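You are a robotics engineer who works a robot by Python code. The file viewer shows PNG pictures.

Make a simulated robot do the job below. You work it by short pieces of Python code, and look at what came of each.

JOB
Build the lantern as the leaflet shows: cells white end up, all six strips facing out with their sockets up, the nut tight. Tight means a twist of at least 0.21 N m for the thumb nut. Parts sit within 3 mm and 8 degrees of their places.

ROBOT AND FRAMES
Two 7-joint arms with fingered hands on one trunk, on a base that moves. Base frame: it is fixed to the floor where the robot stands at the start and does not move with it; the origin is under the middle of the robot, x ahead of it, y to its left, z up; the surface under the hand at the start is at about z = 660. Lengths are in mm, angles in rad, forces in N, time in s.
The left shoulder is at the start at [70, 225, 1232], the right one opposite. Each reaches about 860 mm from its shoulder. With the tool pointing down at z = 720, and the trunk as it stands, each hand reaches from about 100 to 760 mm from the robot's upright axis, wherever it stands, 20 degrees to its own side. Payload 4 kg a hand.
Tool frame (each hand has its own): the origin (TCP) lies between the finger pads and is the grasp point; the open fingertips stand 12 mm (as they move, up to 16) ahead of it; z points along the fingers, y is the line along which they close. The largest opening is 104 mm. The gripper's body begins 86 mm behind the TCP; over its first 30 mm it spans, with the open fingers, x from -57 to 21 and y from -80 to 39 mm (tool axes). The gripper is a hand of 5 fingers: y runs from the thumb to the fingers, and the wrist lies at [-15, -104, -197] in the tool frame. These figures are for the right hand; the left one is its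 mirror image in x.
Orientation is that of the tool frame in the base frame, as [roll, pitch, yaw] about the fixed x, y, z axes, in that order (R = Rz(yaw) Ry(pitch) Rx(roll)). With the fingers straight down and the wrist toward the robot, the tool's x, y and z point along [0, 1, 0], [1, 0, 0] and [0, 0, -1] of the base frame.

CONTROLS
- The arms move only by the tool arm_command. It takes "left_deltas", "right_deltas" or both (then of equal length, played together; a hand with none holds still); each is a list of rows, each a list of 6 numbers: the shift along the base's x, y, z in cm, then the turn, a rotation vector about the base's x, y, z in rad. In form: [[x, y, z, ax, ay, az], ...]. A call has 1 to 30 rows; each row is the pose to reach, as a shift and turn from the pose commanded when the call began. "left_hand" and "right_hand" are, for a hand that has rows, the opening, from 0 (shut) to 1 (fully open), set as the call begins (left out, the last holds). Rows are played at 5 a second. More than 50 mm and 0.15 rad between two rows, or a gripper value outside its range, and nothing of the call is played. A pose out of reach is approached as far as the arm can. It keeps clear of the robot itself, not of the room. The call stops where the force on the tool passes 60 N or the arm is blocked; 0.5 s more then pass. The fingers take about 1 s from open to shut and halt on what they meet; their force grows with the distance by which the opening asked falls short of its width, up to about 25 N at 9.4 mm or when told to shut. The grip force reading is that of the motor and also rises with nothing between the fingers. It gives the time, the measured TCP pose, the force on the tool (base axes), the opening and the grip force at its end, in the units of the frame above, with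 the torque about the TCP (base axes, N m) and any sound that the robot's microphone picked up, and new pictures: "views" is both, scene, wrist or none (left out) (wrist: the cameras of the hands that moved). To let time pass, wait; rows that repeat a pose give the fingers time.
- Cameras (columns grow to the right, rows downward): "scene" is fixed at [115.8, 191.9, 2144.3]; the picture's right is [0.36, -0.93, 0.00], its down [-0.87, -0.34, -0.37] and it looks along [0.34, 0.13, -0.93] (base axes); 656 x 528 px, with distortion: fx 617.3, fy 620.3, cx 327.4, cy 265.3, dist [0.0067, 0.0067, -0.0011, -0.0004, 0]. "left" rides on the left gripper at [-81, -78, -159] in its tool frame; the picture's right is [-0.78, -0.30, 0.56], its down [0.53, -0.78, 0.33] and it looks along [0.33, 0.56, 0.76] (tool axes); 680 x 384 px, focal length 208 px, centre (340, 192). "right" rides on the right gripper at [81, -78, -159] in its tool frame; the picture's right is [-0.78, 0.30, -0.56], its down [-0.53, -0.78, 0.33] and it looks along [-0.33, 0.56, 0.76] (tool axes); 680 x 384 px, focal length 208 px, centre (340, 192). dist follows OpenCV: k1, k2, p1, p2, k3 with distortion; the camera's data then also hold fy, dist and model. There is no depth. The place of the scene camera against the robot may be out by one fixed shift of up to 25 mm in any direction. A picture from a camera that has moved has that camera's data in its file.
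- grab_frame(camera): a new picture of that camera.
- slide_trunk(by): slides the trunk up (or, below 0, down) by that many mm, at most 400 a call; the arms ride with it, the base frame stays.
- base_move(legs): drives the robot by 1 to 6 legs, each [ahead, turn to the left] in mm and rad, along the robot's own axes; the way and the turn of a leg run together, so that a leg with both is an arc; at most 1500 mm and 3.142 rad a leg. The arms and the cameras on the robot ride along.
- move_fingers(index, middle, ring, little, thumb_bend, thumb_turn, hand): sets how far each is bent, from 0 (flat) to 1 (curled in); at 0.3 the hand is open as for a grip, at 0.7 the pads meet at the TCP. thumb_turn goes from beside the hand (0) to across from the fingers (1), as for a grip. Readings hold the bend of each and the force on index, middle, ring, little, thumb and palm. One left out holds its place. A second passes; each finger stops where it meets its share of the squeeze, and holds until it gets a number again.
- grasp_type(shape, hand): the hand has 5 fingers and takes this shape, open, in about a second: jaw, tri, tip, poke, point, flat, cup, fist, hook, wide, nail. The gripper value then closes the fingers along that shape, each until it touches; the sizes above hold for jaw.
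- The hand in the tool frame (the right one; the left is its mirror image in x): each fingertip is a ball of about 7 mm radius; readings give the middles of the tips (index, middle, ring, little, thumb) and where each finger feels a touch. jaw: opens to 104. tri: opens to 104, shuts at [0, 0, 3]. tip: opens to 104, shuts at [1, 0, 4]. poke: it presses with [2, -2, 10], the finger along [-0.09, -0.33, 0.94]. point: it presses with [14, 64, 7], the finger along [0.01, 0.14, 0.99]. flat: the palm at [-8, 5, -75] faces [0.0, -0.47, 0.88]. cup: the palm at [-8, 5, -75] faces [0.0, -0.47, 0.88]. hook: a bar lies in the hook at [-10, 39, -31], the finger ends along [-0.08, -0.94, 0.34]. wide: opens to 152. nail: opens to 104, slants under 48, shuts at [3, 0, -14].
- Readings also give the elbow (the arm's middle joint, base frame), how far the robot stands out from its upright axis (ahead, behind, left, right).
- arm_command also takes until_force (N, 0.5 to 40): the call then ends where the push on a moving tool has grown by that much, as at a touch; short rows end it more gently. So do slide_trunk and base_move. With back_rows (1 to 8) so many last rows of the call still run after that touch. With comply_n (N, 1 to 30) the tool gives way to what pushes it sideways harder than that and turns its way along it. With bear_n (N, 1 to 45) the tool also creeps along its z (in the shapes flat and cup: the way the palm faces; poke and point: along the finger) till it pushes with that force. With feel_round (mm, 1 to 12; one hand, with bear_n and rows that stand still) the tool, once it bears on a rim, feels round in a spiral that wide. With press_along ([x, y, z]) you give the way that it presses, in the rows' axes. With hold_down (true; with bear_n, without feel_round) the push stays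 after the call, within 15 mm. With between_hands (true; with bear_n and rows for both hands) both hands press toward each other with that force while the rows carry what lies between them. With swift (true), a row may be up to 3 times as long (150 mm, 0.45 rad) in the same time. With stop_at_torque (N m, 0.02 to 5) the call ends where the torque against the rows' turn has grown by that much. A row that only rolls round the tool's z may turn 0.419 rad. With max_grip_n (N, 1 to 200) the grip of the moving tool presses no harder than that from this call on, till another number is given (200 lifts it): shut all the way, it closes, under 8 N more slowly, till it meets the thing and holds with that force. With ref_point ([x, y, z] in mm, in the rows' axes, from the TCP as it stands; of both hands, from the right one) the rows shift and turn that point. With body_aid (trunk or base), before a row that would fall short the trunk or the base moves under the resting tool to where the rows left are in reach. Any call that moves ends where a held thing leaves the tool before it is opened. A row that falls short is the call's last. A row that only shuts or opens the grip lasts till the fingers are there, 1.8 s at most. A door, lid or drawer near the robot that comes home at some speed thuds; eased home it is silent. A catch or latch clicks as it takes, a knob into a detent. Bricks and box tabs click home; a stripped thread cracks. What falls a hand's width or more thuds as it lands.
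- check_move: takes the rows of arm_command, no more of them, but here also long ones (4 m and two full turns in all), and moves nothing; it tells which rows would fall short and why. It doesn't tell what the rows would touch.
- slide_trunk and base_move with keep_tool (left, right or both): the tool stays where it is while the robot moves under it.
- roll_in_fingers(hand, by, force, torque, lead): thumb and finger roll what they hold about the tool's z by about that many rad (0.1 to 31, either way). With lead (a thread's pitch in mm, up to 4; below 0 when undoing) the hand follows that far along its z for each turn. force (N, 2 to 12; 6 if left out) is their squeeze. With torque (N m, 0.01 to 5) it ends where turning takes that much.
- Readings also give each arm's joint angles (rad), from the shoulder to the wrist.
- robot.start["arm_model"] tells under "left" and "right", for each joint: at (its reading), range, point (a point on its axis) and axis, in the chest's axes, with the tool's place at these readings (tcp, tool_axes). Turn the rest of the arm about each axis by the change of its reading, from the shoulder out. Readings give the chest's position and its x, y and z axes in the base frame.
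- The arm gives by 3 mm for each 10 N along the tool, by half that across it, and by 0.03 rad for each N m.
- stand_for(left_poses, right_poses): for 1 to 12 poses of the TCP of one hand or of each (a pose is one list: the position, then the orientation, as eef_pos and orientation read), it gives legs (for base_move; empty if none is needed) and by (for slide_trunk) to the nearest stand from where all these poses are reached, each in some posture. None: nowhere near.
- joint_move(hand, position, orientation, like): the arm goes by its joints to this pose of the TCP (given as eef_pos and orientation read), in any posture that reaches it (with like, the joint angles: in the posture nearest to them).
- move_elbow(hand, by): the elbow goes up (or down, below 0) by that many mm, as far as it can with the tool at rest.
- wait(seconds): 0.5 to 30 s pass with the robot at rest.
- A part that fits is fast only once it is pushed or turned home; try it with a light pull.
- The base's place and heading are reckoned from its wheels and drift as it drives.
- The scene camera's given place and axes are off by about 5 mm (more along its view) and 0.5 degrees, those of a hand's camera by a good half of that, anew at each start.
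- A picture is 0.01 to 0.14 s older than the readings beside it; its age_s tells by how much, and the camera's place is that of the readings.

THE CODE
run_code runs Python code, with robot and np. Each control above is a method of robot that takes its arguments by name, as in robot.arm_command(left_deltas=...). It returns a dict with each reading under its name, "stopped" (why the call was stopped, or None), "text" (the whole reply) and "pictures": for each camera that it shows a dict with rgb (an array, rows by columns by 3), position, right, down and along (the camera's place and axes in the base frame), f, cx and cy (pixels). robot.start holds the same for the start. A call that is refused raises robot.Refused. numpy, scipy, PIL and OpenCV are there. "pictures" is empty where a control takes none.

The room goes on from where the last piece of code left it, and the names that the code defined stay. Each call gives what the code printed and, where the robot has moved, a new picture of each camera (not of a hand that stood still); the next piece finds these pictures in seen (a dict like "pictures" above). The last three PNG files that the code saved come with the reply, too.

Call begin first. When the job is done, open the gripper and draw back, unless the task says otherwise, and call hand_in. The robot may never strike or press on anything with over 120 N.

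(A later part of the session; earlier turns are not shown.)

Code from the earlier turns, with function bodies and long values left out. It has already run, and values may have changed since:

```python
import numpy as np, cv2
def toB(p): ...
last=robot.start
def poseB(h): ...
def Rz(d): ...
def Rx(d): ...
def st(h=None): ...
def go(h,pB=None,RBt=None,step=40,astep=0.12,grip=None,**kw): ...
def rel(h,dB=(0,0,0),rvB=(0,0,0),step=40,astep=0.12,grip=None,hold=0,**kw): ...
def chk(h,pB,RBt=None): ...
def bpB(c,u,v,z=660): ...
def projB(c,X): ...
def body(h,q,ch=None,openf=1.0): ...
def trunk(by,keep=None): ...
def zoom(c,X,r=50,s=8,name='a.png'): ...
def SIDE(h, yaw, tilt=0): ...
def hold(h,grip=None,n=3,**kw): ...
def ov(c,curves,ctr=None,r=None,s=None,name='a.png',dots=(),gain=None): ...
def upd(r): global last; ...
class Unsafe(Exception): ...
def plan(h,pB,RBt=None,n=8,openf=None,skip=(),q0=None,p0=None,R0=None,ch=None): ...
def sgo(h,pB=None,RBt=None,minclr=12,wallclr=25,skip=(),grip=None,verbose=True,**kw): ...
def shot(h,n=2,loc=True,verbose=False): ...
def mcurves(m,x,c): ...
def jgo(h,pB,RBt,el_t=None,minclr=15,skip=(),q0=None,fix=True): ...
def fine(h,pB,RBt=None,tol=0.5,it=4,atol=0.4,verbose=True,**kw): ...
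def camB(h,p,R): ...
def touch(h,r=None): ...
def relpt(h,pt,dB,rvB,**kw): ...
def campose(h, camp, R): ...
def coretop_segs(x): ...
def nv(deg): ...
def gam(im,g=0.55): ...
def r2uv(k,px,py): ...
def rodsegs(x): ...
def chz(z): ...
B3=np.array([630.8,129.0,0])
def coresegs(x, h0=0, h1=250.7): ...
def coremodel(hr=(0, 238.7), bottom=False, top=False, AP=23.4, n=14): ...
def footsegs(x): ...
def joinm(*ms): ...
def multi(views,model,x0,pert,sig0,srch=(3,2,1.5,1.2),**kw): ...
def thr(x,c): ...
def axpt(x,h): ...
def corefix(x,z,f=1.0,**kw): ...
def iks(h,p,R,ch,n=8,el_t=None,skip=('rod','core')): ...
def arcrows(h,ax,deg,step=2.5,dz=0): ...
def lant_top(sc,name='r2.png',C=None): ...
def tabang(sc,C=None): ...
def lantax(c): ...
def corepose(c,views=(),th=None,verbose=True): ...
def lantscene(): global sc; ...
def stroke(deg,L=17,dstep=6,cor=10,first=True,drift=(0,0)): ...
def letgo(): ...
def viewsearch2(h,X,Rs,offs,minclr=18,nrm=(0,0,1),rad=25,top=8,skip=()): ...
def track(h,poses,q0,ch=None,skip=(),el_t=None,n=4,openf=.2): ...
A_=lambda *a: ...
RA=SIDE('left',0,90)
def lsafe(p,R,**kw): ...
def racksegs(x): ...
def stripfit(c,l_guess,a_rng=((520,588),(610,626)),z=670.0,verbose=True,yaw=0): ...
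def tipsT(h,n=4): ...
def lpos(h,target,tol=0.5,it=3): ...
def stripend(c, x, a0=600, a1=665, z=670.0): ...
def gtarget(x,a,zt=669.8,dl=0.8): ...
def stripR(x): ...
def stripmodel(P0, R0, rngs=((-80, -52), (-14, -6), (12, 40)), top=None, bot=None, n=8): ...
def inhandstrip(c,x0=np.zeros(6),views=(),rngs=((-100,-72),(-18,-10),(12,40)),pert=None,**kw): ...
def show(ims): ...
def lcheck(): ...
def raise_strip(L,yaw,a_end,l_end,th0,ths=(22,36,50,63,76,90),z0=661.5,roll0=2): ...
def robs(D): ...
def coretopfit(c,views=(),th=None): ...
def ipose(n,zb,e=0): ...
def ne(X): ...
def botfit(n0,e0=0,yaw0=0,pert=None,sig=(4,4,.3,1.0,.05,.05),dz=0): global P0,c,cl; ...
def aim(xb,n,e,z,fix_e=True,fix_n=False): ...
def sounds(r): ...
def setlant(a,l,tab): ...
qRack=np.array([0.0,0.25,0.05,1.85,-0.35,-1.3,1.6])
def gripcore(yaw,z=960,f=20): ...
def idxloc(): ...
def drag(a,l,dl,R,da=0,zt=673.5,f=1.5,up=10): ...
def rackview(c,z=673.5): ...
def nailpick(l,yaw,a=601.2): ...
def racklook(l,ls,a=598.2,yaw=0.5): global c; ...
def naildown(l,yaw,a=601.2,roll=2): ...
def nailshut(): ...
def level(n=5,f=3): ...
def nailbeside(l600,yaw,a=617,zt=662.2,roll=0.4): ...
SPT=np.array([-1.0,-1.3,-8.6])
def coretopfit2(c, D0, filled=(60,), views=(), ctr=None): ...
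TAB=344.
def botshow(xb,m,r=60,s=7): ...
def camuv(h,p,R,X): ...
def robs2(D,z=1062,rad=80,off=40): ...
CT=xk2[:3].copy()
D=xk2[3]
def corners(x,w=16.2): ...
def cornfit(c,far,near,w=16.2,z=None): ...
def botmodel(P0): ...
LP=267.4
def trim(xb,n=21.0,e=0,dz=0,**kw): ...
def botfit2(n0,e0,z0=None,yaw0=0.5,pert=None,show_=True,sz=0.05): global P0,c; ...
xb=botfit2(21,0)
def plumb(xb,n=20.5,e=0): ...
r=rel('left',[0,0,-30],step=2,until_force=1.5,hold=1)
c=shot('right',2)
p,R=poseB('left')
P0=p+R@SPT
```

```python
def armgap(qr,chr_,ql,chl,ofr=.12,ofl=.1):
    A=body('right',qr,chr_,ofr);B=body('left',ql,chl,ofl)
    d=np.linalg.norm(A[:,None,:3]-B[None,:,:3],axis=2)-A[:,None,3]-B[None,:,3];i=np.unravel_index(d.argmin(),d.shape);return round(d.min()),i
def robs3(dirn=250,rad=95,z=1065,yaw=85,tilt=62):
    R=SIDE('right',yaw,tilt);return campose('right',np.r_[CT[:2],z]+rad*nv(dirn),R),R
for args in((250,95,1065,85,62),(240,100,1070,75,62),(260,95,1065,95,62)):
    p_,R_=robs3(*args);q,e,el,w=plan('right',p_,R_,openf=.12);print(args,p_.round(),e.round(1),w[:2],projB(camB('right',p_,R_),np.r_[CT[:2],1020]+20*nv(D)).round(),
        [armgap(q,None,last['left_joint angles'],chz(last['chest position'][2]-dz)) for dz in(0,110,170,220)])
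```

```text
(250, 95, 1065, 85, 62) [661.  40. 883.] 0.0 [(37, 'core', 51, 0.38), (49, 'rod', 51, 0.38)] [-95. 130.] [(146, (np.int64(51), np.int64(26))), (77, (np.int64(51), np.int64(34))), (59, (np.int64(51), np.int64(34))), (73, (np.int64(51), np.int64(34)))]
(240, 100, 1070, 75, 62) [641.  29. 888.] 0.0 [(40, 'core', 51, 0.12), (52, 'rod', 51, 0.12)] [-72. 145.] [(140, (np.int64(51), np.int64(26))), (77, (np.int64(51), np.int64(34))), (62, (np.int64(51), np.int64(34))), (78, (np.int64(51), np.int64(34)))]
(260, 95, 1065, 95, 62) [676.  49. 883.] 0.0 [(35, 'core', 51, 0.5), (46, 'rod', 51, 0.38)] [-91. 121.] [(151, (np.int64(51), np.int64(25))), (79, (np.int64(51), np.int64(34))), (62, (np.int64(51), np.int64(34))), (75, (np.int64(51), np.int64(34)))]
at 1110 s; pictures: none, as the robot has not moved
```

```python
for args in((235,95,1065,95,66),(230,100,1070,90,62),(225,110,1070,85,62),(240,100,1070,100,62),(225,110,1075,80,57)):
    p_,R_=robs3(*args);q,e,el,w=plan('right',p_,R_,openf=.12);print(args,p_.round(),e.round(1),q.round(2),w[:1],projB(camB('right',p_,R_),np.r_[CT[:2],1020]+20*nv(D)).round(),
        [armgap(q,None,last['left_joint angles'],chz(last['chest position'][2]-dz))[0] for dz in(0,110,170,220)])
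```

```text
(235, 95, 1065, 95, 66) [639.  52. 883.] 0.0 [ 0.93  0.08 -1.85  0.96  0.27 -0.45  1.87] [(39, 'core', 34, 0.5)] [92. 50.] [138, 74, 57, 71]
(230, 100, 1070, 90, 62) [629.  59. 888.] 0.0 [ 0.89  0.1  -1.8   1.03  0.12 -0.52  2.04] [(35, 'core', 34, 0.75)] [125.  83.] [135, 70, 58, 74]
(225, 110, 1070, 85, 62) [615.  51. 888.] 0.0 [ 0.85  0.14 -1.77  1.13  0.04 -0.64  2.13] [(42, 'core', 34, 0.62)] [123.  71.] [132, 72, 60, 75]
(240, 100, 1070, 100, 62) [641.  63. 888.] 0.0 [ 0.98  0.06 -1.94  0.9   0.31 -0.28  1.9 ] [(33, 'core', 34, 0.62)] [125.  78.] [141, 78, 64, 79]
(225, 110, 1075, 80, 57) [617.  60. 894.] 0.0 [ 0.82  0.13 -1.73  1.13 -0.07 -0.66  2.28] [(34, 'core', 34, 0.88)] [131. 116.] [129, 70, 60, 78]
at 1110 s; pictures: none, as the robot has not moved
```

```python
sgo('right',*robs3(225,110,1075,80,57),minclr=15,step=20,astep=0.08,until_force=4)
p,R=poseB('left');P0=p+R@SPT;print(ne(P0))
r=upd(robot.slide_trunk(by=float(1052-P0[2]),until_force=2.5,keep_tool='right'));print(r['stopped'],toB(r['left_ft_force']).round(1));touch('left');sounds(r)
c=shot('right',2);p,R=poseB('left');P0=p+R@SPT;print(ne(P0))
show([gam(zoom(c,np.r_[CT[:2],1035]+18*nv(D+20),r=90,s=5,name=None))])
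```

```text
right [616.1  59.7 891.3] elb [ 384. -286. 1207.] [(34, 'core', 34), (54, 'rod', 34)]
[  19.6   -0.8 1237.2]
None [ 0.4  0.  -0.3]
['left_touch: [[-3.3, 6.2, -8.1], -, -, -, [-2.2, -9.3, -8.0]]'] gap 7.9 ff [9.2, 0.1, 0.0, 0.1, 3.9, 0.0] tips [-4.5, 10.3, -12.7] [-2.8, -14.5, -14.8]
[  19.5    0.6 1052.9]
at 1124 s; pictures: scene, right, left, p0.png
```

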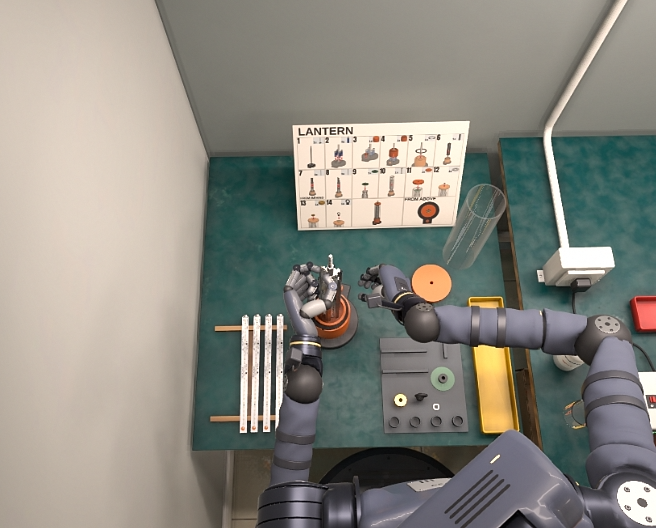

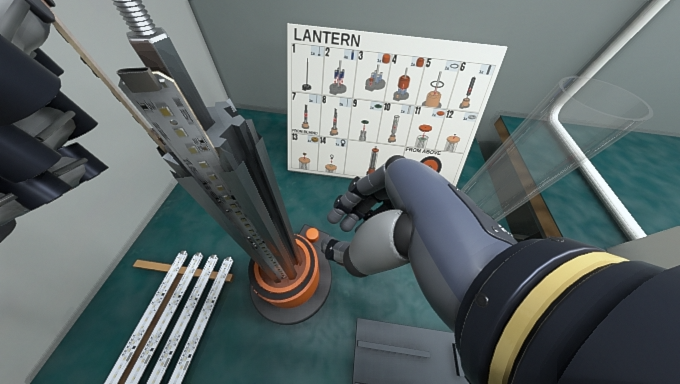

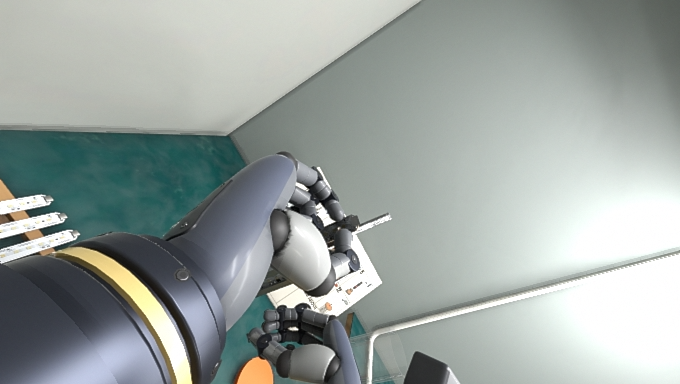

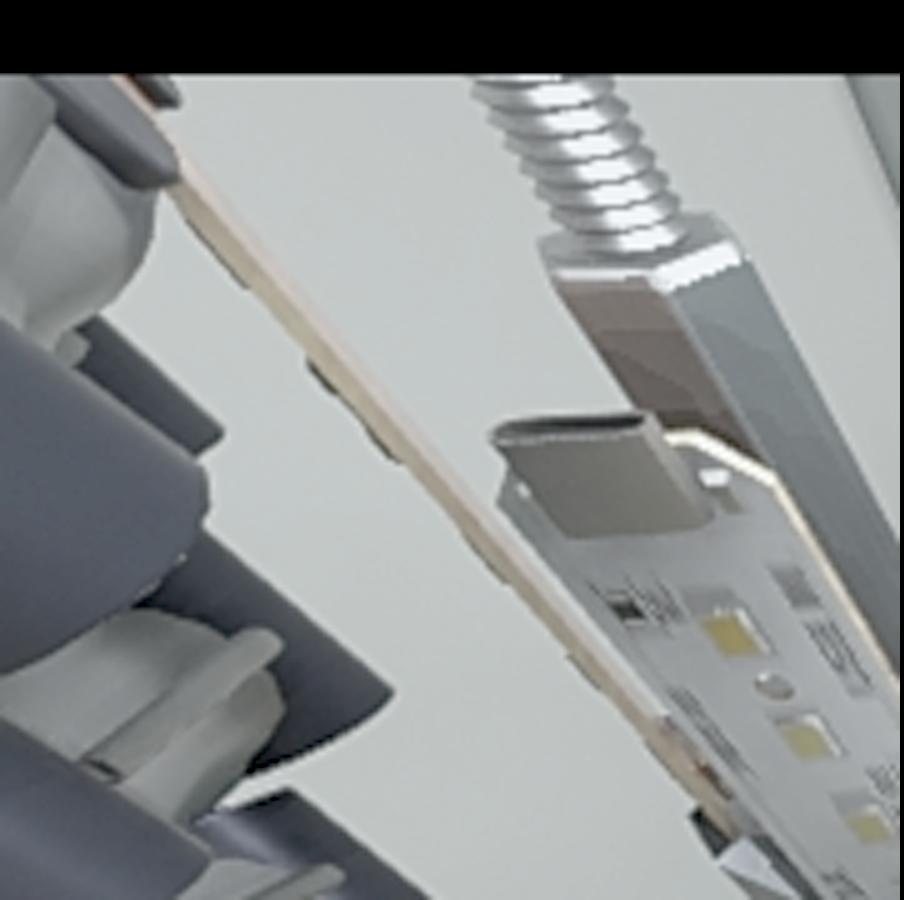

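```python
r=upd(robot.slide_trunk(by=float(1023-P0[2]),until_force=2.0,keep_tool='right'));print(r['stopped'],toB(r['left_ft_force']).round(1));touch('left');sounds(r)
c=shot('right',2);p,R=poseB('left');P0=p+R@SPT;print(ne(P0))
show([gam(zoom(c,np.r_[CT[:2],1025]+18*nv(D+20),r=90,s=5,name=None))])
```

```text
None [0.1 0.7 0.7]
['left_touch: [[-4.0, 6.3, -8.5], -, -, -, [-2.3, -8.8, -8.0]]'] gap 7.9 ff [9.3, 0.0, 0.1, 0.1, 3.8, 0.0] tips [-4.5, 10.3, -12.7] [-2.8, -14.5, -14.8]
[  19.2   -0.8 1021.4]
at 1127 s; pictures: scene, left, p1.png
```

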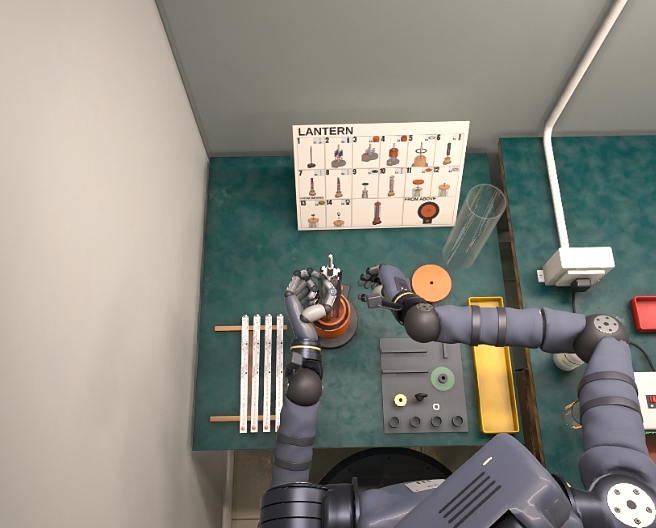

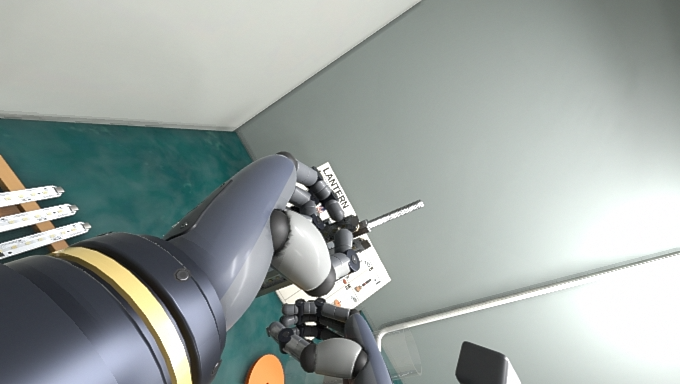

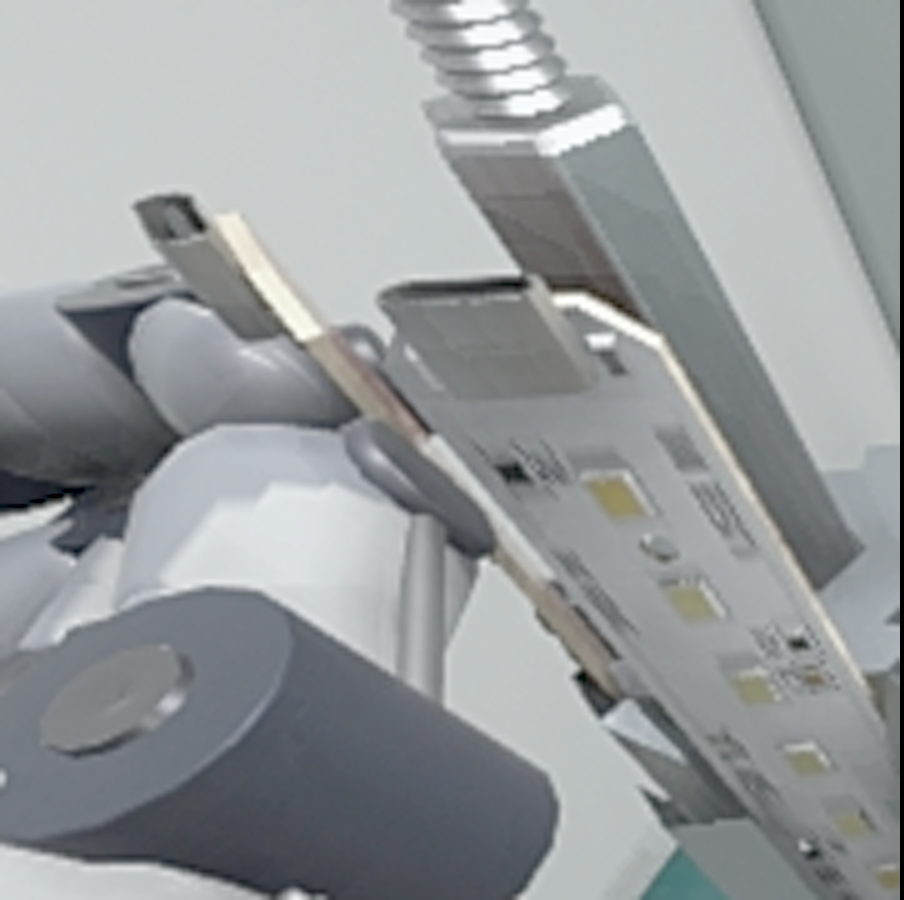

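```python
r=rel('left',[0,0,-5],step=1,until_force=1.5,hold=1);print(r['stopped'],toB(r['left_ft_force']).round(1));touch('left')
p,R=poseB('left');print(ne(p+R@SPT))
r=hold('left',0.16,n=5);touch('left');sounds(r)
r=rel('left',12*nv(D),step=2,until_force=2);print(r['stopped']);touch('left')
r=rel('left',35*nv(D),step=10,until_force=3);print(r['stopped'])
c=shot('right',2);show([gam(zoom(c,np.r_[CT[:2],1025]+18*nv(D+20),r=90,s=5,name=None))])
```

```text
>> stopped in row 3 (left hand): the force on the tool changed by as much as was asked; the commanded pose now lies on the row's line, as far along as the tool got
stopped in row 3 (left hand): the force on the tool changed by as much as was asked; the commanded pose now lies on the row's line, as far along as the tool got [0.8 0.  1.3]
['left_touch: [[-2.3, 5.3, -7.8], -, -, -, [-1.7, -8.9, -8.4]]'] gap 7.8 ff [9.4, 0.0, 0.0, 0.0, 3.9, 0.1] tips [-4.5, 10.3, -12.7] [-2.8, -14.5, -14.8]
[  19.2   -0.7 1021.1]
[] gap 16.7 ff [0.1, 0.1, 0.1, 0.1, 0.1, 0.0] tips [-3.1, 16.0, -12.7] [-2.7, -16.7, -13.5]
None
[] gap 16.7 ff [0.0, 0.0, 0.0, 0.0, 0.0, 0.0] tips [-3.1, 16.0, -12.7] [-2.7, -16.7, -13.5]
None
at 1133 s; pictures: scene, left, p2.png
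```

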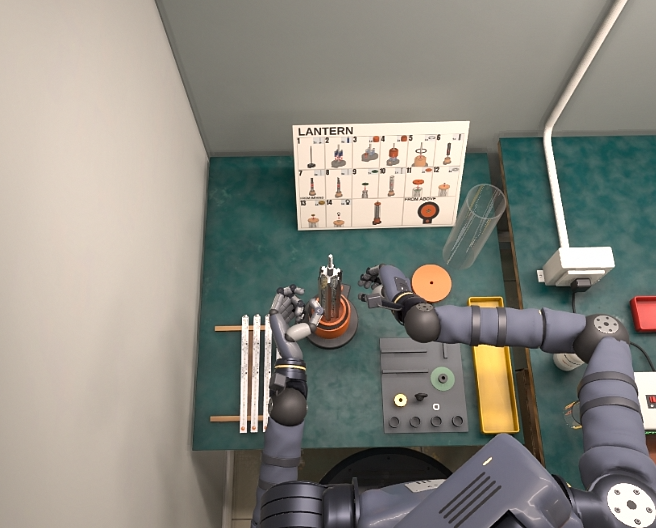

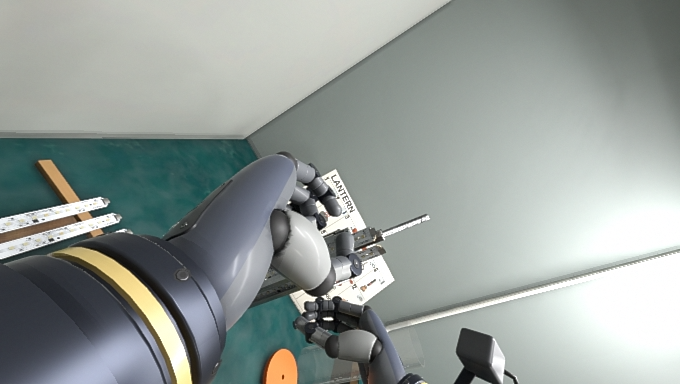

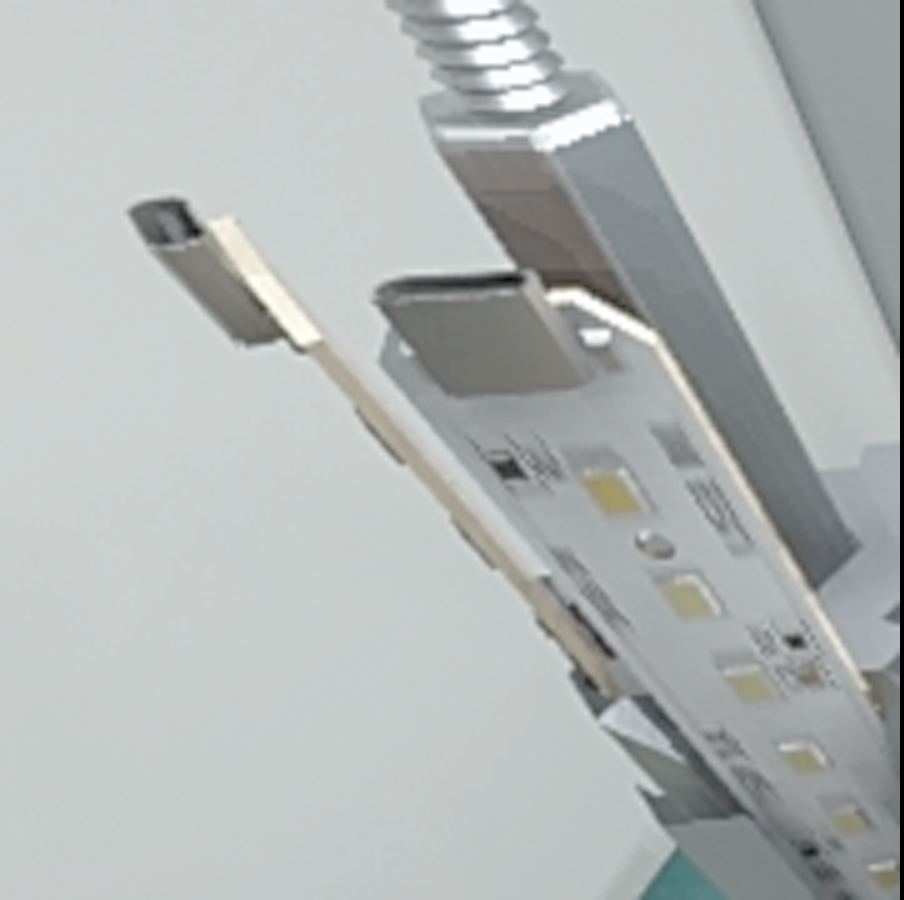

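```python
x0,y0=np.round(projB(c,np.r_[CT[:2],1025]+18*nv(D+20))).astype(int)-90
def onplane(c,u,v,ang,off):
    o=toB(c['position']);X=bpB(c,u,v,900);d=X-o;n=nv(ang);t=(off-(o-np.r_[CT[:2],0])@n)/(d@n);P=o+d*t;Q=P-np.r_[CT[:2],0]
    return np.round([Q@nv(ang),Q@nv(ang+90),P[2]],1)
print('strip1 corner',onplane(c,x0+655/5,y0+345/5,D+150,8.1),onplane(c,x0+568/5,y0+305/5,D+60,19.7))
print('strip2 corner',onplane(c,x0+305/5,y0+350/5,D+90,8.1))
```

```text
strip1 corner [   8.1  -18.6 1033.9] [  19.7    5.1 1037.3]
strip2 corner [   8.1  -19.5 1034. ]
at 1133 s; pictures: none, as the robot has not moved
```

```python
jgo('left',A_(570,340,850),SIDE('left',-5,45),q0=qRack);print(lcheck(),last['chest position'])
R=SIDE('right',D-90,0);G=B3+[0,0,960]-3.5*R[:,2];pp=G-70*SIDE('right',D-90+12,0)[:,2]
print(plan('right',pp+[0,-30,0],SIDE('right',D-90+4,0),openf=0.68));chk('right',pp+[0,-30,0],SIDE('right',D-90+4,0))
```

```text
left [569.8 340.4 849.6] elb [110. 262. 904.] plan [110. 250. 903.] [(20, 'core', 34, 0.1), (41, 'rod', 34, 0.1)]
[109.86 262.33 904.4 ] [89.6, -0.3, 1224.9]
(array([ 0.32,  0.32, -1.17,  1.87, -1.05, -0.91,  2.98]), np.float64(0.0013567676518701959), array([ 258.22, -346.13,  924.19]), [(42, 'core', 34, 0.12), (62, 'rod', 34, 0.12), (72, 'psu', 64, 0.88), (96, 'bottle', 64, 0.62), (119, 'bench2', 64, 1.0), (126, 'lant', 20, 0.12)])
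every row is in reach
at 1135 s; pictures: scene, left
```

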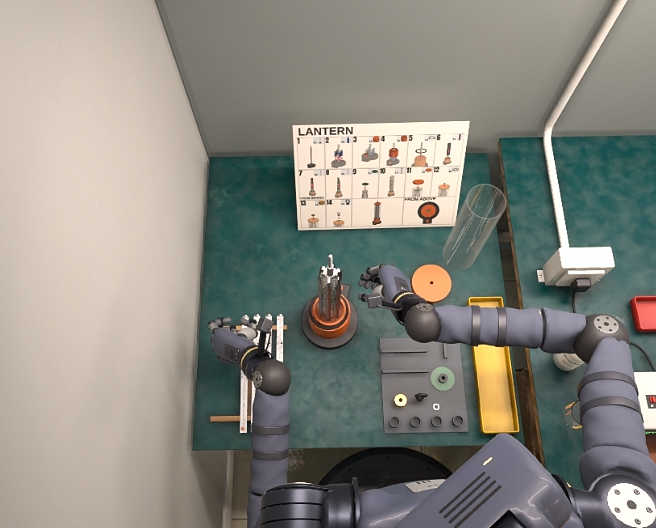

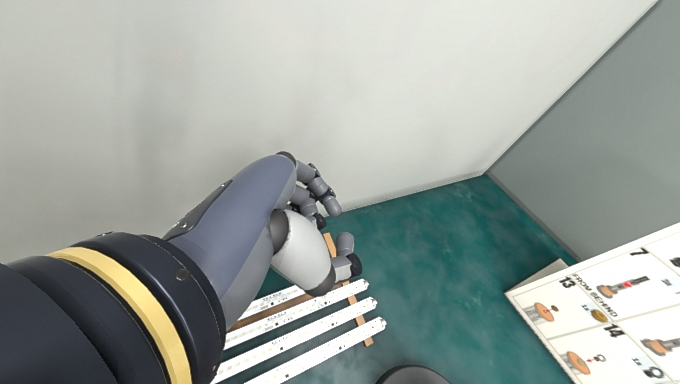

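```python
sgo('right',pp+[0,-30,0],SIDE('right',D-90+4,0),minclr=15,step=25,astep=0.1)
print(np.round(last['right_joint angles'],2))
gripcore(D-90+1)
```

```text
right [577.6  40.3 961.2] elb [ 246. -337.  919.] [(59, 'core', 34), (79, 'rod', 34)]
[ 0.27  0.29 -1.11  1.87 -1.07 -0.86  2.94]
right [581.7  65.9 959.3] elb [ 240. -309.  909.] [(40, 'core', 34), (61, 'rod', 34)]
 fine [-0.11  0.4  -0.22] [0. 0. 0.] 45
['right_touch: [[6.8, 21.6, 0.2], [-12.8, 22.1, 9.5], [-28.4, 21.8, -2.5], [-42.9, 22.3, -9.8], [0.1, -24.1, -2.3]]'] gap 36.0 ff [11.3, 8.8, 2.5, 2.5, 19.9, 0.0] tips [5.8, 23.6, 3.8] [-0.2, -28.3, 3.4]
right B [611.82 128.99 960.9 ] z [0.633, 0.774, -0.003] y [0.774, -0.633, 0.003] F [ 0.07 -0.35  0.9 ] T [-0.13, -0.11, -0.21] gap 36.0 gf 20.3 ff [11.3, 8.8, 2.5, 2.5, 19.9, 0.0] elb [ 267.73 -232.68  914.8 ] q [0.34, -0.03, -1.1, 1.56, -1.15, -0.89, 2.93]
at 1145 s; pictures: scene, right
```

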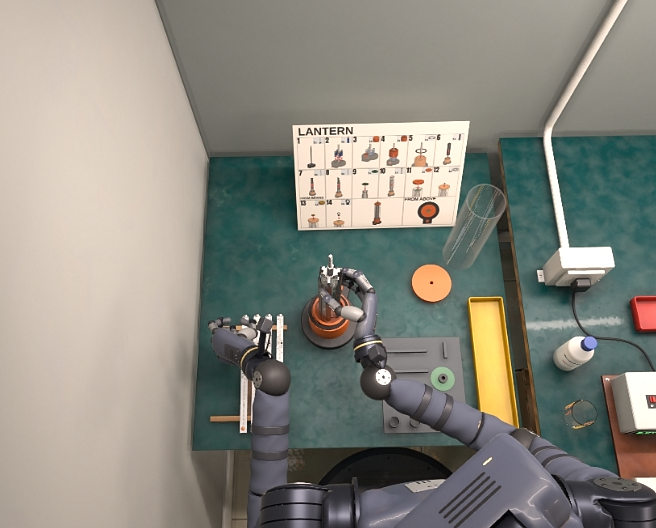

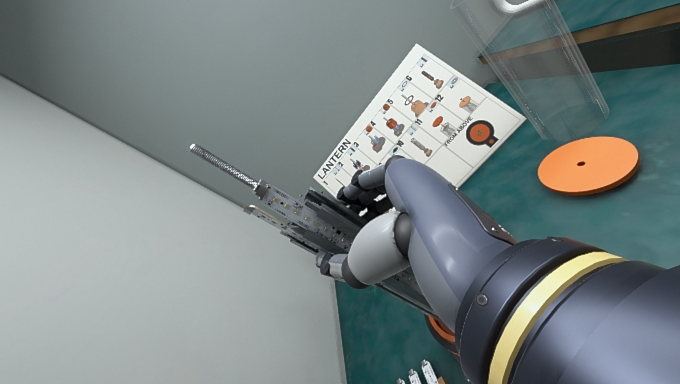

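```python
d=stroke(76);print(d);TAB+=d-13
letgo()
p,R=poseB('right');r=rel('right',-65*R[:,2],step=15,until_force=4);st('right');print(TAB,B3)
```

```text
4 [-0.2  1.4 -3.5] T [-0.09  0.04 -0.55] gap 32.1 ax [613.3 132.3 960.9]
10 [-2.4 -0.5 -8.8] T [-0.14  0.03 -0.79] gap 30.5 ax [614.7 131.6 961.2]
16 [ 1.4 -2.8 -9.4] T [-0.1   0.03 -0.34] gap 30.3 ax [613.1 132.2 962.8]
22 [  1.2   0.1 -12.6] T [-0.16 -0.03 -0.74] gap 30.8 ax [614.5 130.2 964.5]
28 [ -0.3  -0.5 -13.3] T [-0.08 -0.04 -0.67] gap 31.0 ax [614.2 129.  964.9]
34 [-0.7 -4.5 -3.8] T [-0.1   0.   -0.02] gap 24.0 ax [614.5 127.  966.5]
40 [ 0.9 -2.  -0.2] T [-0.01 -0.14 -0.02] gap 22.2 ax [613.7 124.2 973.9]
46 [1.6 1.7 0.4] T [ 0.02 -0.08 -0.08] gap 20.3 ax [614.6 124.  974.1]
52 [ 0.3  1.7 -3.3] T [ 0.05  0.08 -0.38] gap 17.6 ax [615.7 121.3 975.1]
58 [-1.3 -3.4 -4.9] T [-0.07 -0.05 -0.12] gap 17.7 ax [616.5 122.4 975. ]
64 [ 0.6 -4.2 -5.6] T [-0.03 -0.01 -0.19] gap 18.5 ax [617.3 118.9 978. ]
70 [ 2.7 -3.2 -6.8] T [-0.13 -0.03 -0.06] gap 16.2 ax [618.9 117.7 978.6]
76 [ 3.4 -0.4 -6.3] T [-0.05  0.02 -0.29] gap 15.9 ax [620.  113.8 980.4]
76
 ease [ 1.1 -2.  -2.3] [-0.01, -0.02, 0.06]
[616.44 134.51] None
right B [662.83  61.45 981.4 ] z [-0.586, 0.81, 0.001] y [0.81, 0.586, -0.0] F [-1.03  1.18  0.1 ] T [0.01, 0.01, -0.01] gap 71.5 gf 0.0 ff [0.0, 0.0, 0.0, 0.0, 0.1, 0.0] elb [ 438.46 -304.46 1070.1 ] q [1.08, 0.19, -1.42, 0.76, -0.17, 1.0, 2.76]
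47.0 [615.44 133.51   0.  ]
at 1166 s; pictures: scene, right
```

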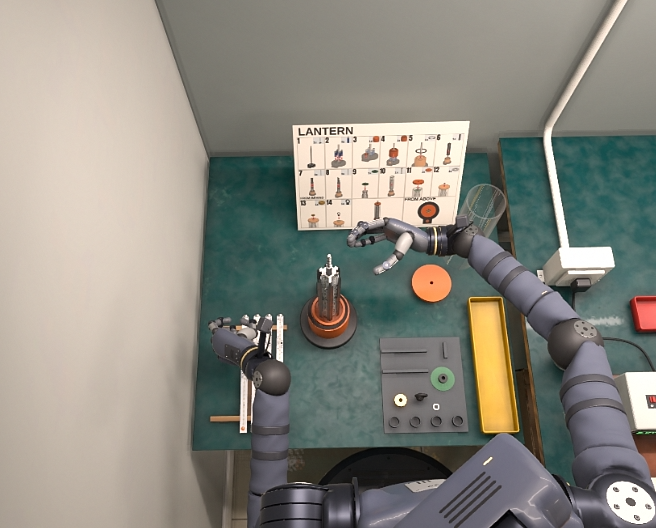

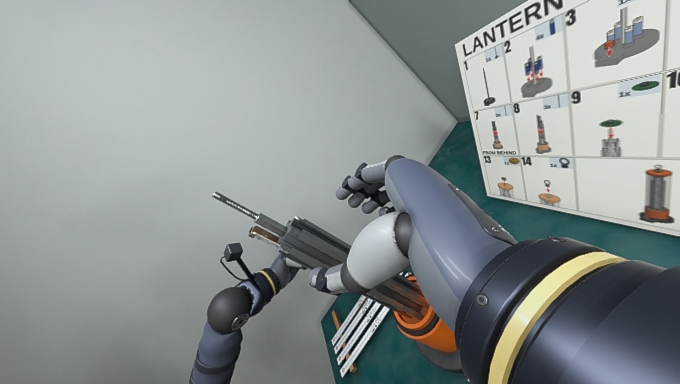

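```python
hold('right',0.12,n=4)
CT=np.r_[B3[:2],1004.5]
p_,R_=robs3(215,110,1090,70,62);print(plan('right',p_+[0,-30,0],R_,openf=.12))
sgo('right',p_+[0,-30,0],R_,minclr=15,step=25,astep=0.1);sgo('right',p_,R_,minclr=15,step=15)
c=shot('right',3);show([gam(zoom(c,CT,r=70,s=6,name=None))])
```

```text
(array([ 1.84,  0.04, -2.36,  1.88,  0.63, -0.98,  2.9 ]), np.float64(0.0006445082329957538), array([ 471.21, -261.88, 1299.6 ]), [(49, 'core', 6, 0.12), (53, 'tube', 65, 0.12), (70, 'rod', 6, 0.12), (140, 'bottle', 57, 0.12), (146, 'lant', 34, 1.0), (166, 'psu', 64, 0.12), (217, 'base', 13, 1.0)])
right [599.5  14.6 907.8] elb [ 475. -325. 1218.] [(81, 'core', 34), (102, 'rod', 34)]
right [601.5  46.3 905.9] elb [ 474. -307. 1194.] [(49, 'core', 34), (70, 'rod', 34)]
at 1172 s; pictures: scene, right, p3.png
```

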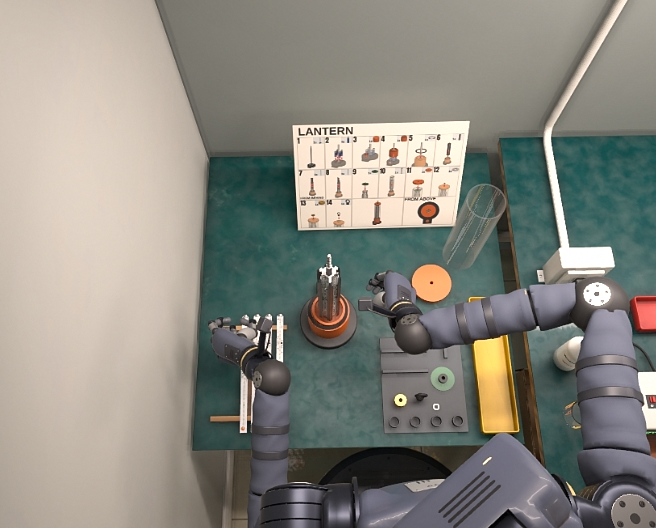

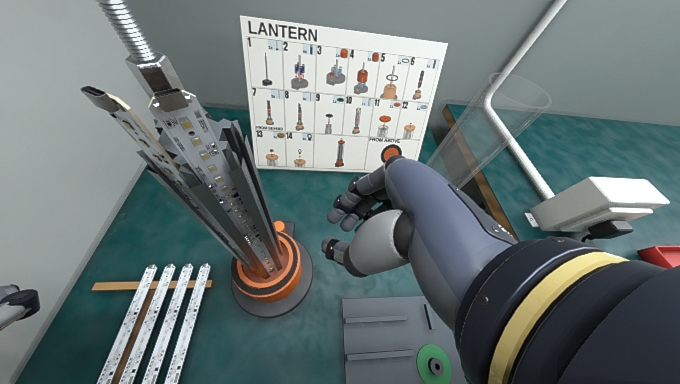

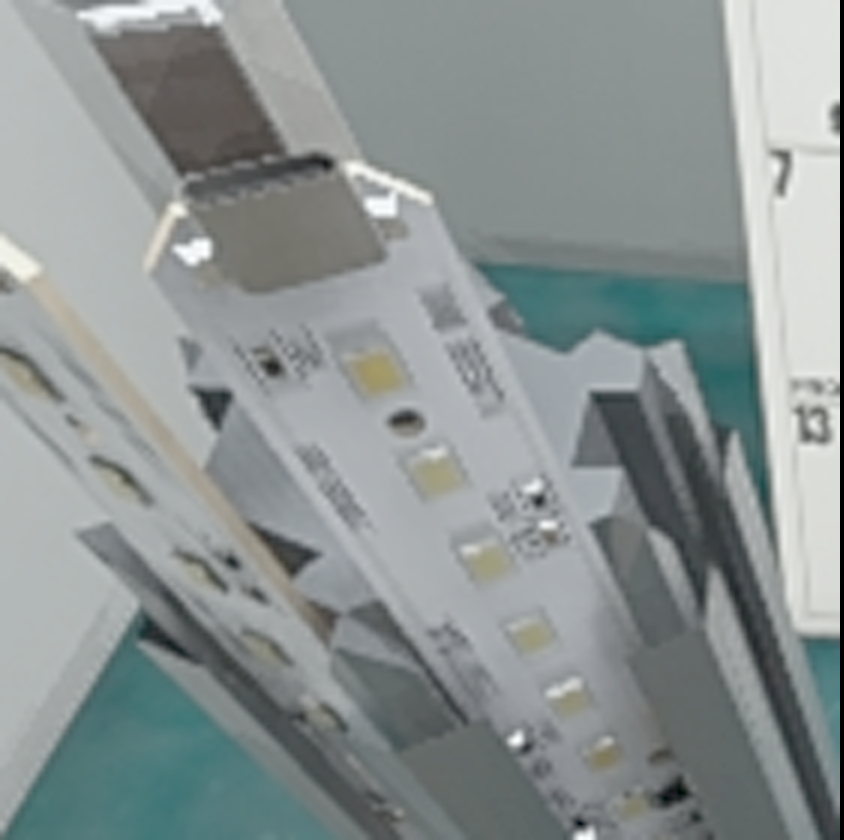

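```python
for D0 in(95,102,109):
    xk,mk=coretopfit2(c,D0,filled=(60,120))
show([ov(c,mcurves(mk,xk,c),ctr=xk[:3],r=62,s=7,name=None,gain=0.7)]);print(np.round(last['right_joint angles'],2))
```

```text
best [ 614.26  134.5  1004.4    95.13] score 46 of 51
best [ 614.26  134.5  1004.4    95.14] score 46 of 51
best [ 612.8   132.46 1002.92  110.34] score 14 of 21
[ 1.49  0.18 -1.96  1.82  0.55 -1.24  2.5 ]
at 1172 s; pictures: p4.png
```

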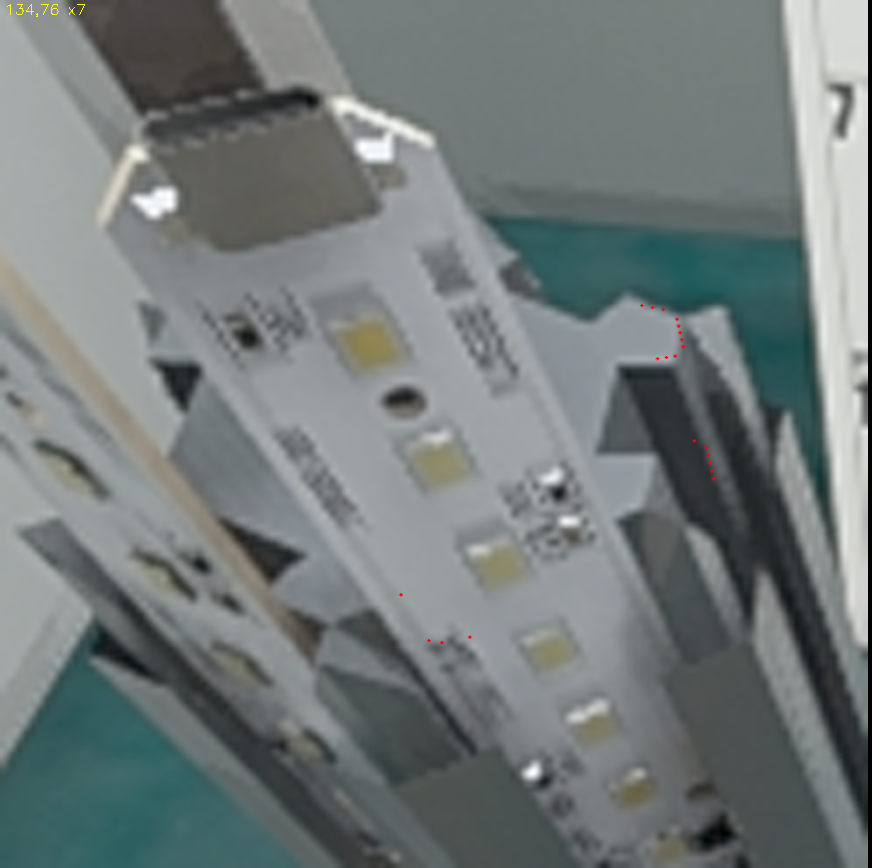

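```python
CT=np.array([614.26,134.5,1004.4]);D=95.1;TAB=359.;setlant(CT[0],CT[1],TAB)
def gripcore(yaw,z=960,f=24,back=2.0):
    R=SIDE('right',yaw,0);G=B3+[0,0,z]-back*R[:,2]
    sgo('right',G-70*SIDE('right',yaw+12,0)[:,2],SIDE('right',yaw+4,0),minclr=8,grip=0.68)
    r=go('right',G-40*R[:,2],R,step=20,astep=0.1,until_force=4)
    if r['stopped']:raise Unsafe('stop')
    c=shot('right',1);r=rel('right',G-c['tool'][0],step=8,until_force=3,hold=1)
    if r['stopped']:raise Unsafe('stop')
    c=fine('right',G,None,tol=0.8,it=1)
    r=hold('right',0.0,n=6,max_grip_n=f);touch('right');st('right')
def stroke(deg,L=18,dstep=6,cor=10,first=True,drift=(0,0),gmin=26.5):
    done=0;F=toB(last['right_ft_force']);T=-last['right_wrist_torque'][2];rise=0
    while done<deg-0.1:
        d=min(dstep if (done>0 or not first) else 4,deg-done);p,R=poseB('right');ax=p+R@[0,-1.0,2.5]
        dz=np.clip((L+F[2])/2.5,-1.0,3.0) if (T>0.25 or F[2]>-6 or L+F[2]<0) else 0
        if rise>18:dz=min(dz,0)
        rise+=dz;ff=-cor*np.radians(d)*nv(TAB+done+90)*(done>9 or not first)+np.r_[drift,0]
        lat=np.r_[np.clip(F[:2]*0.5,-1.5,1.5),0]
        r=relpt('right',ax,lat+ff+[0,0,dz],np.radians([0,0,d]),astep=0.035,hold=2);done+=d
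        F=toB(r['right_mean force']) if 'right_mean force' in r else toB(r['right_ft_force']);T=-r['right_wrist_torque'][2]
        print(done,F.round(1),'T',round(T,2),'gap',r['right_finger_gap'],'ax',ax.round(1),[x for x in r['text'].split('\n') if 'right_touch' in x][0][12:] if done%12==4 else '')
        if r['stopped'] or 'out of reach' in r['text'] or T>1.15 or np.hypot(*F[:2])>7 or r['right_finger_gap']<gmin:print('abort');break
    return done
Y=D+60-90
R=SIDE('right',Y,0);G=B3+[0,0,960];pp=G-70*SIDE('right',Y+12,0)[:,2]
sgo('right',pp+[0,-30,0],SIDE('right',Y+4,0),minclr=15,step=25,astep=0.1);print(np.round(last['right_joint angles'],2))
gripcore(Y)
```

```text
right [597.9  38.6 962. ] elb [ 279. -379.  941.] [(54, 'psu', 64), (58, 'core', 34)]
[ 0.4   0.43 -1.09  1.83 -0.91 -0.53  3.01]
right [600.3  62.4 959.2] elb [ 266. -347.  929.] [(40, 'core', 34), (60, 'rod', 34)]
 fine [-0.24  1.1  -0.84] [0. 0. 0.] 55
 fine [-0.24 -0.48 -0.41] [0. 0. 0.] 56
['right_touch: [[6.4, 23.0, 7.2], [-11.1, 22.5, 11.2], [-27.5, 23.0, -2.9], [-42.6, 24.3, -10.8], [0.2, -22.2, 0.9]]'] gap 30.0 ff [10.9, 10.6, 2.5, 0.5, 20.6, 0.1] tips [5.1, 21.2, 4.0] [-0.2, -21.8, 2.5]
right B [613.54 133.69 959.7 ] z [0.425, 0.905, -0.002] y [0.905, -0.425, 0.004] F [0.84 0.2  0.6 ] T [-0.08, -0.11, -0.16] gap 30.0 gf 24.5 ff [10.9, 10.6, 2.5, 0.5, 20.6, 0.1] elb [ 265.82 -259.37  914.6 ] q [0.33, 0.05, -1.0, 1.6, -1.0, -0.55, 2.83]
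at 1183 s; pictures: scene, right
```

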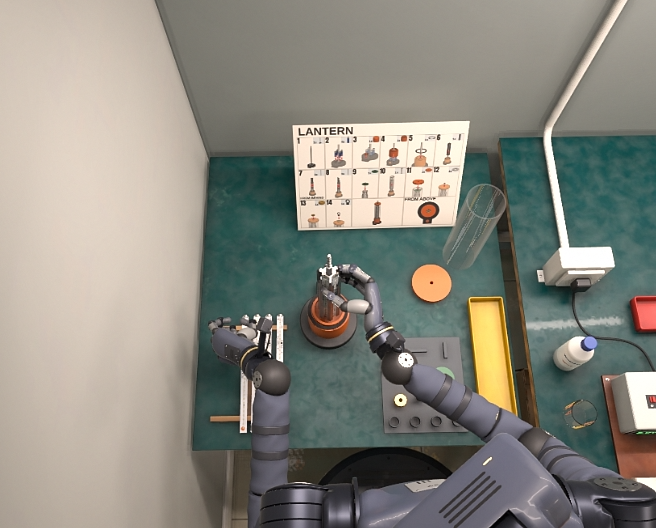

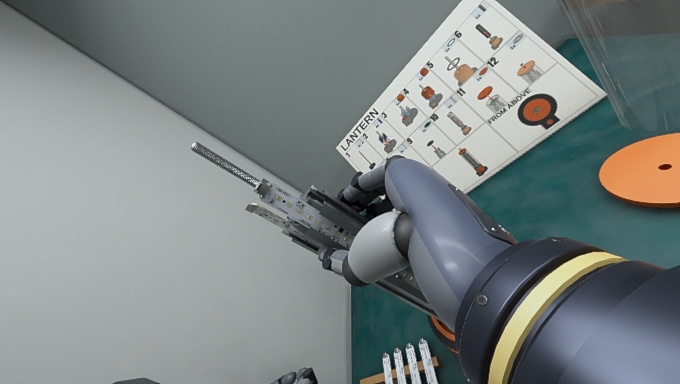

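```python
d=stroke(62);print(d)
```

```text
4 [-0.9  0.1 -6.7] T 0.71 gap 28.7 ax [613.7 136.4 959.7]  [[5.3, 21.8, 9.0], [-13.8, 21.8, 11.2], [-27.9, 21.6, -4.7], [-43.5, 22.7, -11.1], [0.1, -24.2, -1.3]]
10 [  2.3   1.  -12.2] T 0.52 gap 28.2 ax [614.3 135.9 961.1] 
16 [  0.3  -0.8 -16.9] T 0.53 gap 27.8 ax [615.  137.3 963.7]  [[3.3, 22.2, 8.5], [-14.9, 23.0, 10.9], [-27.7, 22.8, -3.0], [-43.0, 23.3, -11.8], [-3.0, -23.3, -0.4]]
22 [  0.3   1.  -15.6] T 0.62 gap 27.4 ax [617.4 135.9 965. ] 
28 [  0.9   1.1 -17.1] T 0.44 gap 27.5 ax [616.6 134.  966.6]  [[5.3, 22.5, 9.0], [-14.5, 22.1, 10.9], [-28.3, 22.5, -2.7], [-44.6, 22.1, -10.7], [-3.2, -22.9, -0.8]]
34 [ -0.2  -1.3 -16.2] T 0.56 gap 27.5 ax [617.6 134.9 968.2] 
40 [ -1.2   1.2 -16.6] T 0.33 gap 27.5 ax [619.4 133.  968.3]  [[5.1, 21.0, 8.6], [-14.8, 21.7, 11.5], [-27.9, 21.9, -2.7], [-43.5, 22.4, -10.4], [-4.0, -24.7, 0.3]]
46 [  1.6   0.  -15. ] T 0.44 gap 27.8 ax [617.7 133.  968.5] 
52 [  0.1  -0.1 -17.3] T 0.53 gap 27.8 ax [620.1 132.4 968.8]  [[5.1, 20.8, 8.9], [-13.4, 22.3, 9.6], [-27.9, 21.7, -3.3], [-44.1, 22.3, -10.0], [-5.8, -25.5, -1.3]]
58 [ -0.2   1.1 -18.4] T 0.45 gap 27.8 ax [621.2 131.5 969.5] 
62 [  0.9  -0.1 -17.8] T 0.47 gap 27.8 ax [621.6 130.7 970.7] 
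62
at 1195 s; pictures: scene, right
```

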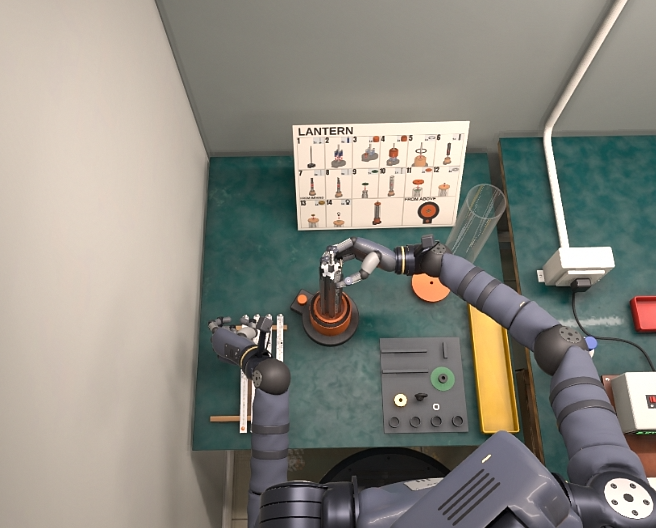

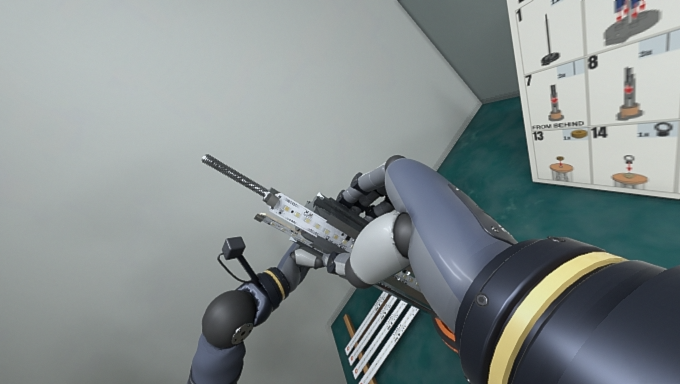

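```python
TAB+=d-10;TAB%=360
letgo()
p,R=poseB('right');r=rel('right',-65*R[:,2],step=15,until_force=4);st('right');print(TAB,B3)
hold('right',0.12,n=3)
```

```text
ease [  2.6  -0.2 -12.3] [0.05, -0.08, -0.08]
 ease [ 1.5 -1.6 -3.5] [0.17, -0.1, -0.12]
 ease [0.9 0.5 2.5] [0.15, -0.16, -0.19]
[622.94 130.56] 60.7
right B [661.01  75.4  966.5 ] z [-0.569, 0.823, -0.001] y [0.823, 0.569, -0.005] F [-0.19 -0.46 -0.9 ] T [-0.02, -0.02, -0.02] gap 72.2 gf 0.1 ff [0.1, 0.0, 0.0, 0.0, 0.1, 0.0] elb [ 434.37 -293.14 1057.6 ] q [1.04, 0.16, -1.39, 0.73, -0.2, 0.98, 2.75]
60.7 [621.94 129.56   0.  ]
at 1205 s; pictures: scene, right
```

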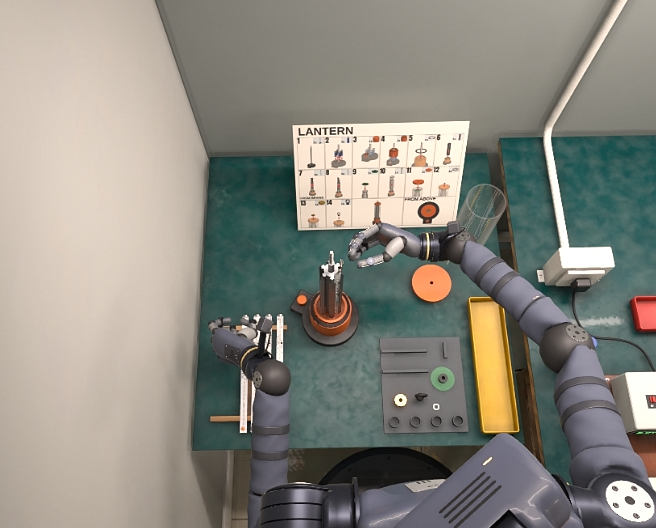

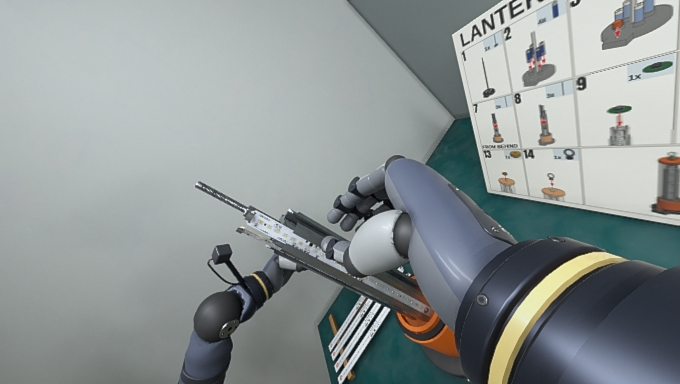

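```python
trunk(1190-last['chest position'][2],'both')
sgo('left',A_(598,350,725),Rz(0)@Rx(0)@RA,skip=('strips','table'),grip=0.19,minclr=10,wallclr=10)
drag(601.2,343.3,34,Rz(0)@Rx(-3)@RA)
o=racklook(372,[(370,7),(314,0)],yaw=3)
```

```text
trunk None 1191.0
left [597.4 350.4 723.7] elb [273. 254. 888.] [(53, 'core', 65), (59, 'wall', 2)]
left [598.5 325.3 676.3] elb [272. 249. 889.] [(39, 'core', 65), (60, 'rod', 65)]
tips [[601.9 342.8 689.3]
 [600.4 307.2 692.4]]
  >> stopped in row 11 (left hand): the force on the tool changed by as much as was asked; the commanded pose now lies on the row's line, as far along as the tool got
stopped in row 11 (left hand): the force on the tool changed by as much as was asked; the commanded pose now lies on the row's line, as far along as the tool got [599.5 341.9 680.6] [-1.4 -0.3  2.9]
['left_touch: [[-5.8, 20.6, -7.5], -, -, -, -]'] gap 20.3 ff [1.5, 0.0, 0.1, 0.0, 0.0, 0.0] tips [-3.6, 16.9, -13.8] [-2.1, -18.8, -15.0]
[599.7 341.8 680.9] [-0.2 -0.6  2.2]
None [598.6 378.3 680.1] [ 0.8 -0.7  0.5]
[] gap 20.4 ff [0.0, 0.1, 0.0, 0.0, 0.0, 0.0] tips [-2.1, 18.2, -13.5] [-2.1, -18.8, -15.0]
left [597.6 372.5 691.1] elb [276. 273. 896.] [(37, 'wall', 2), (65, 'core', 65)]
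strip [368.34   7.15  16.84] score 8
strip [314.45  -0.39  16.44] score 38
at 1221 s; pictures: scene, left, p5.png
```

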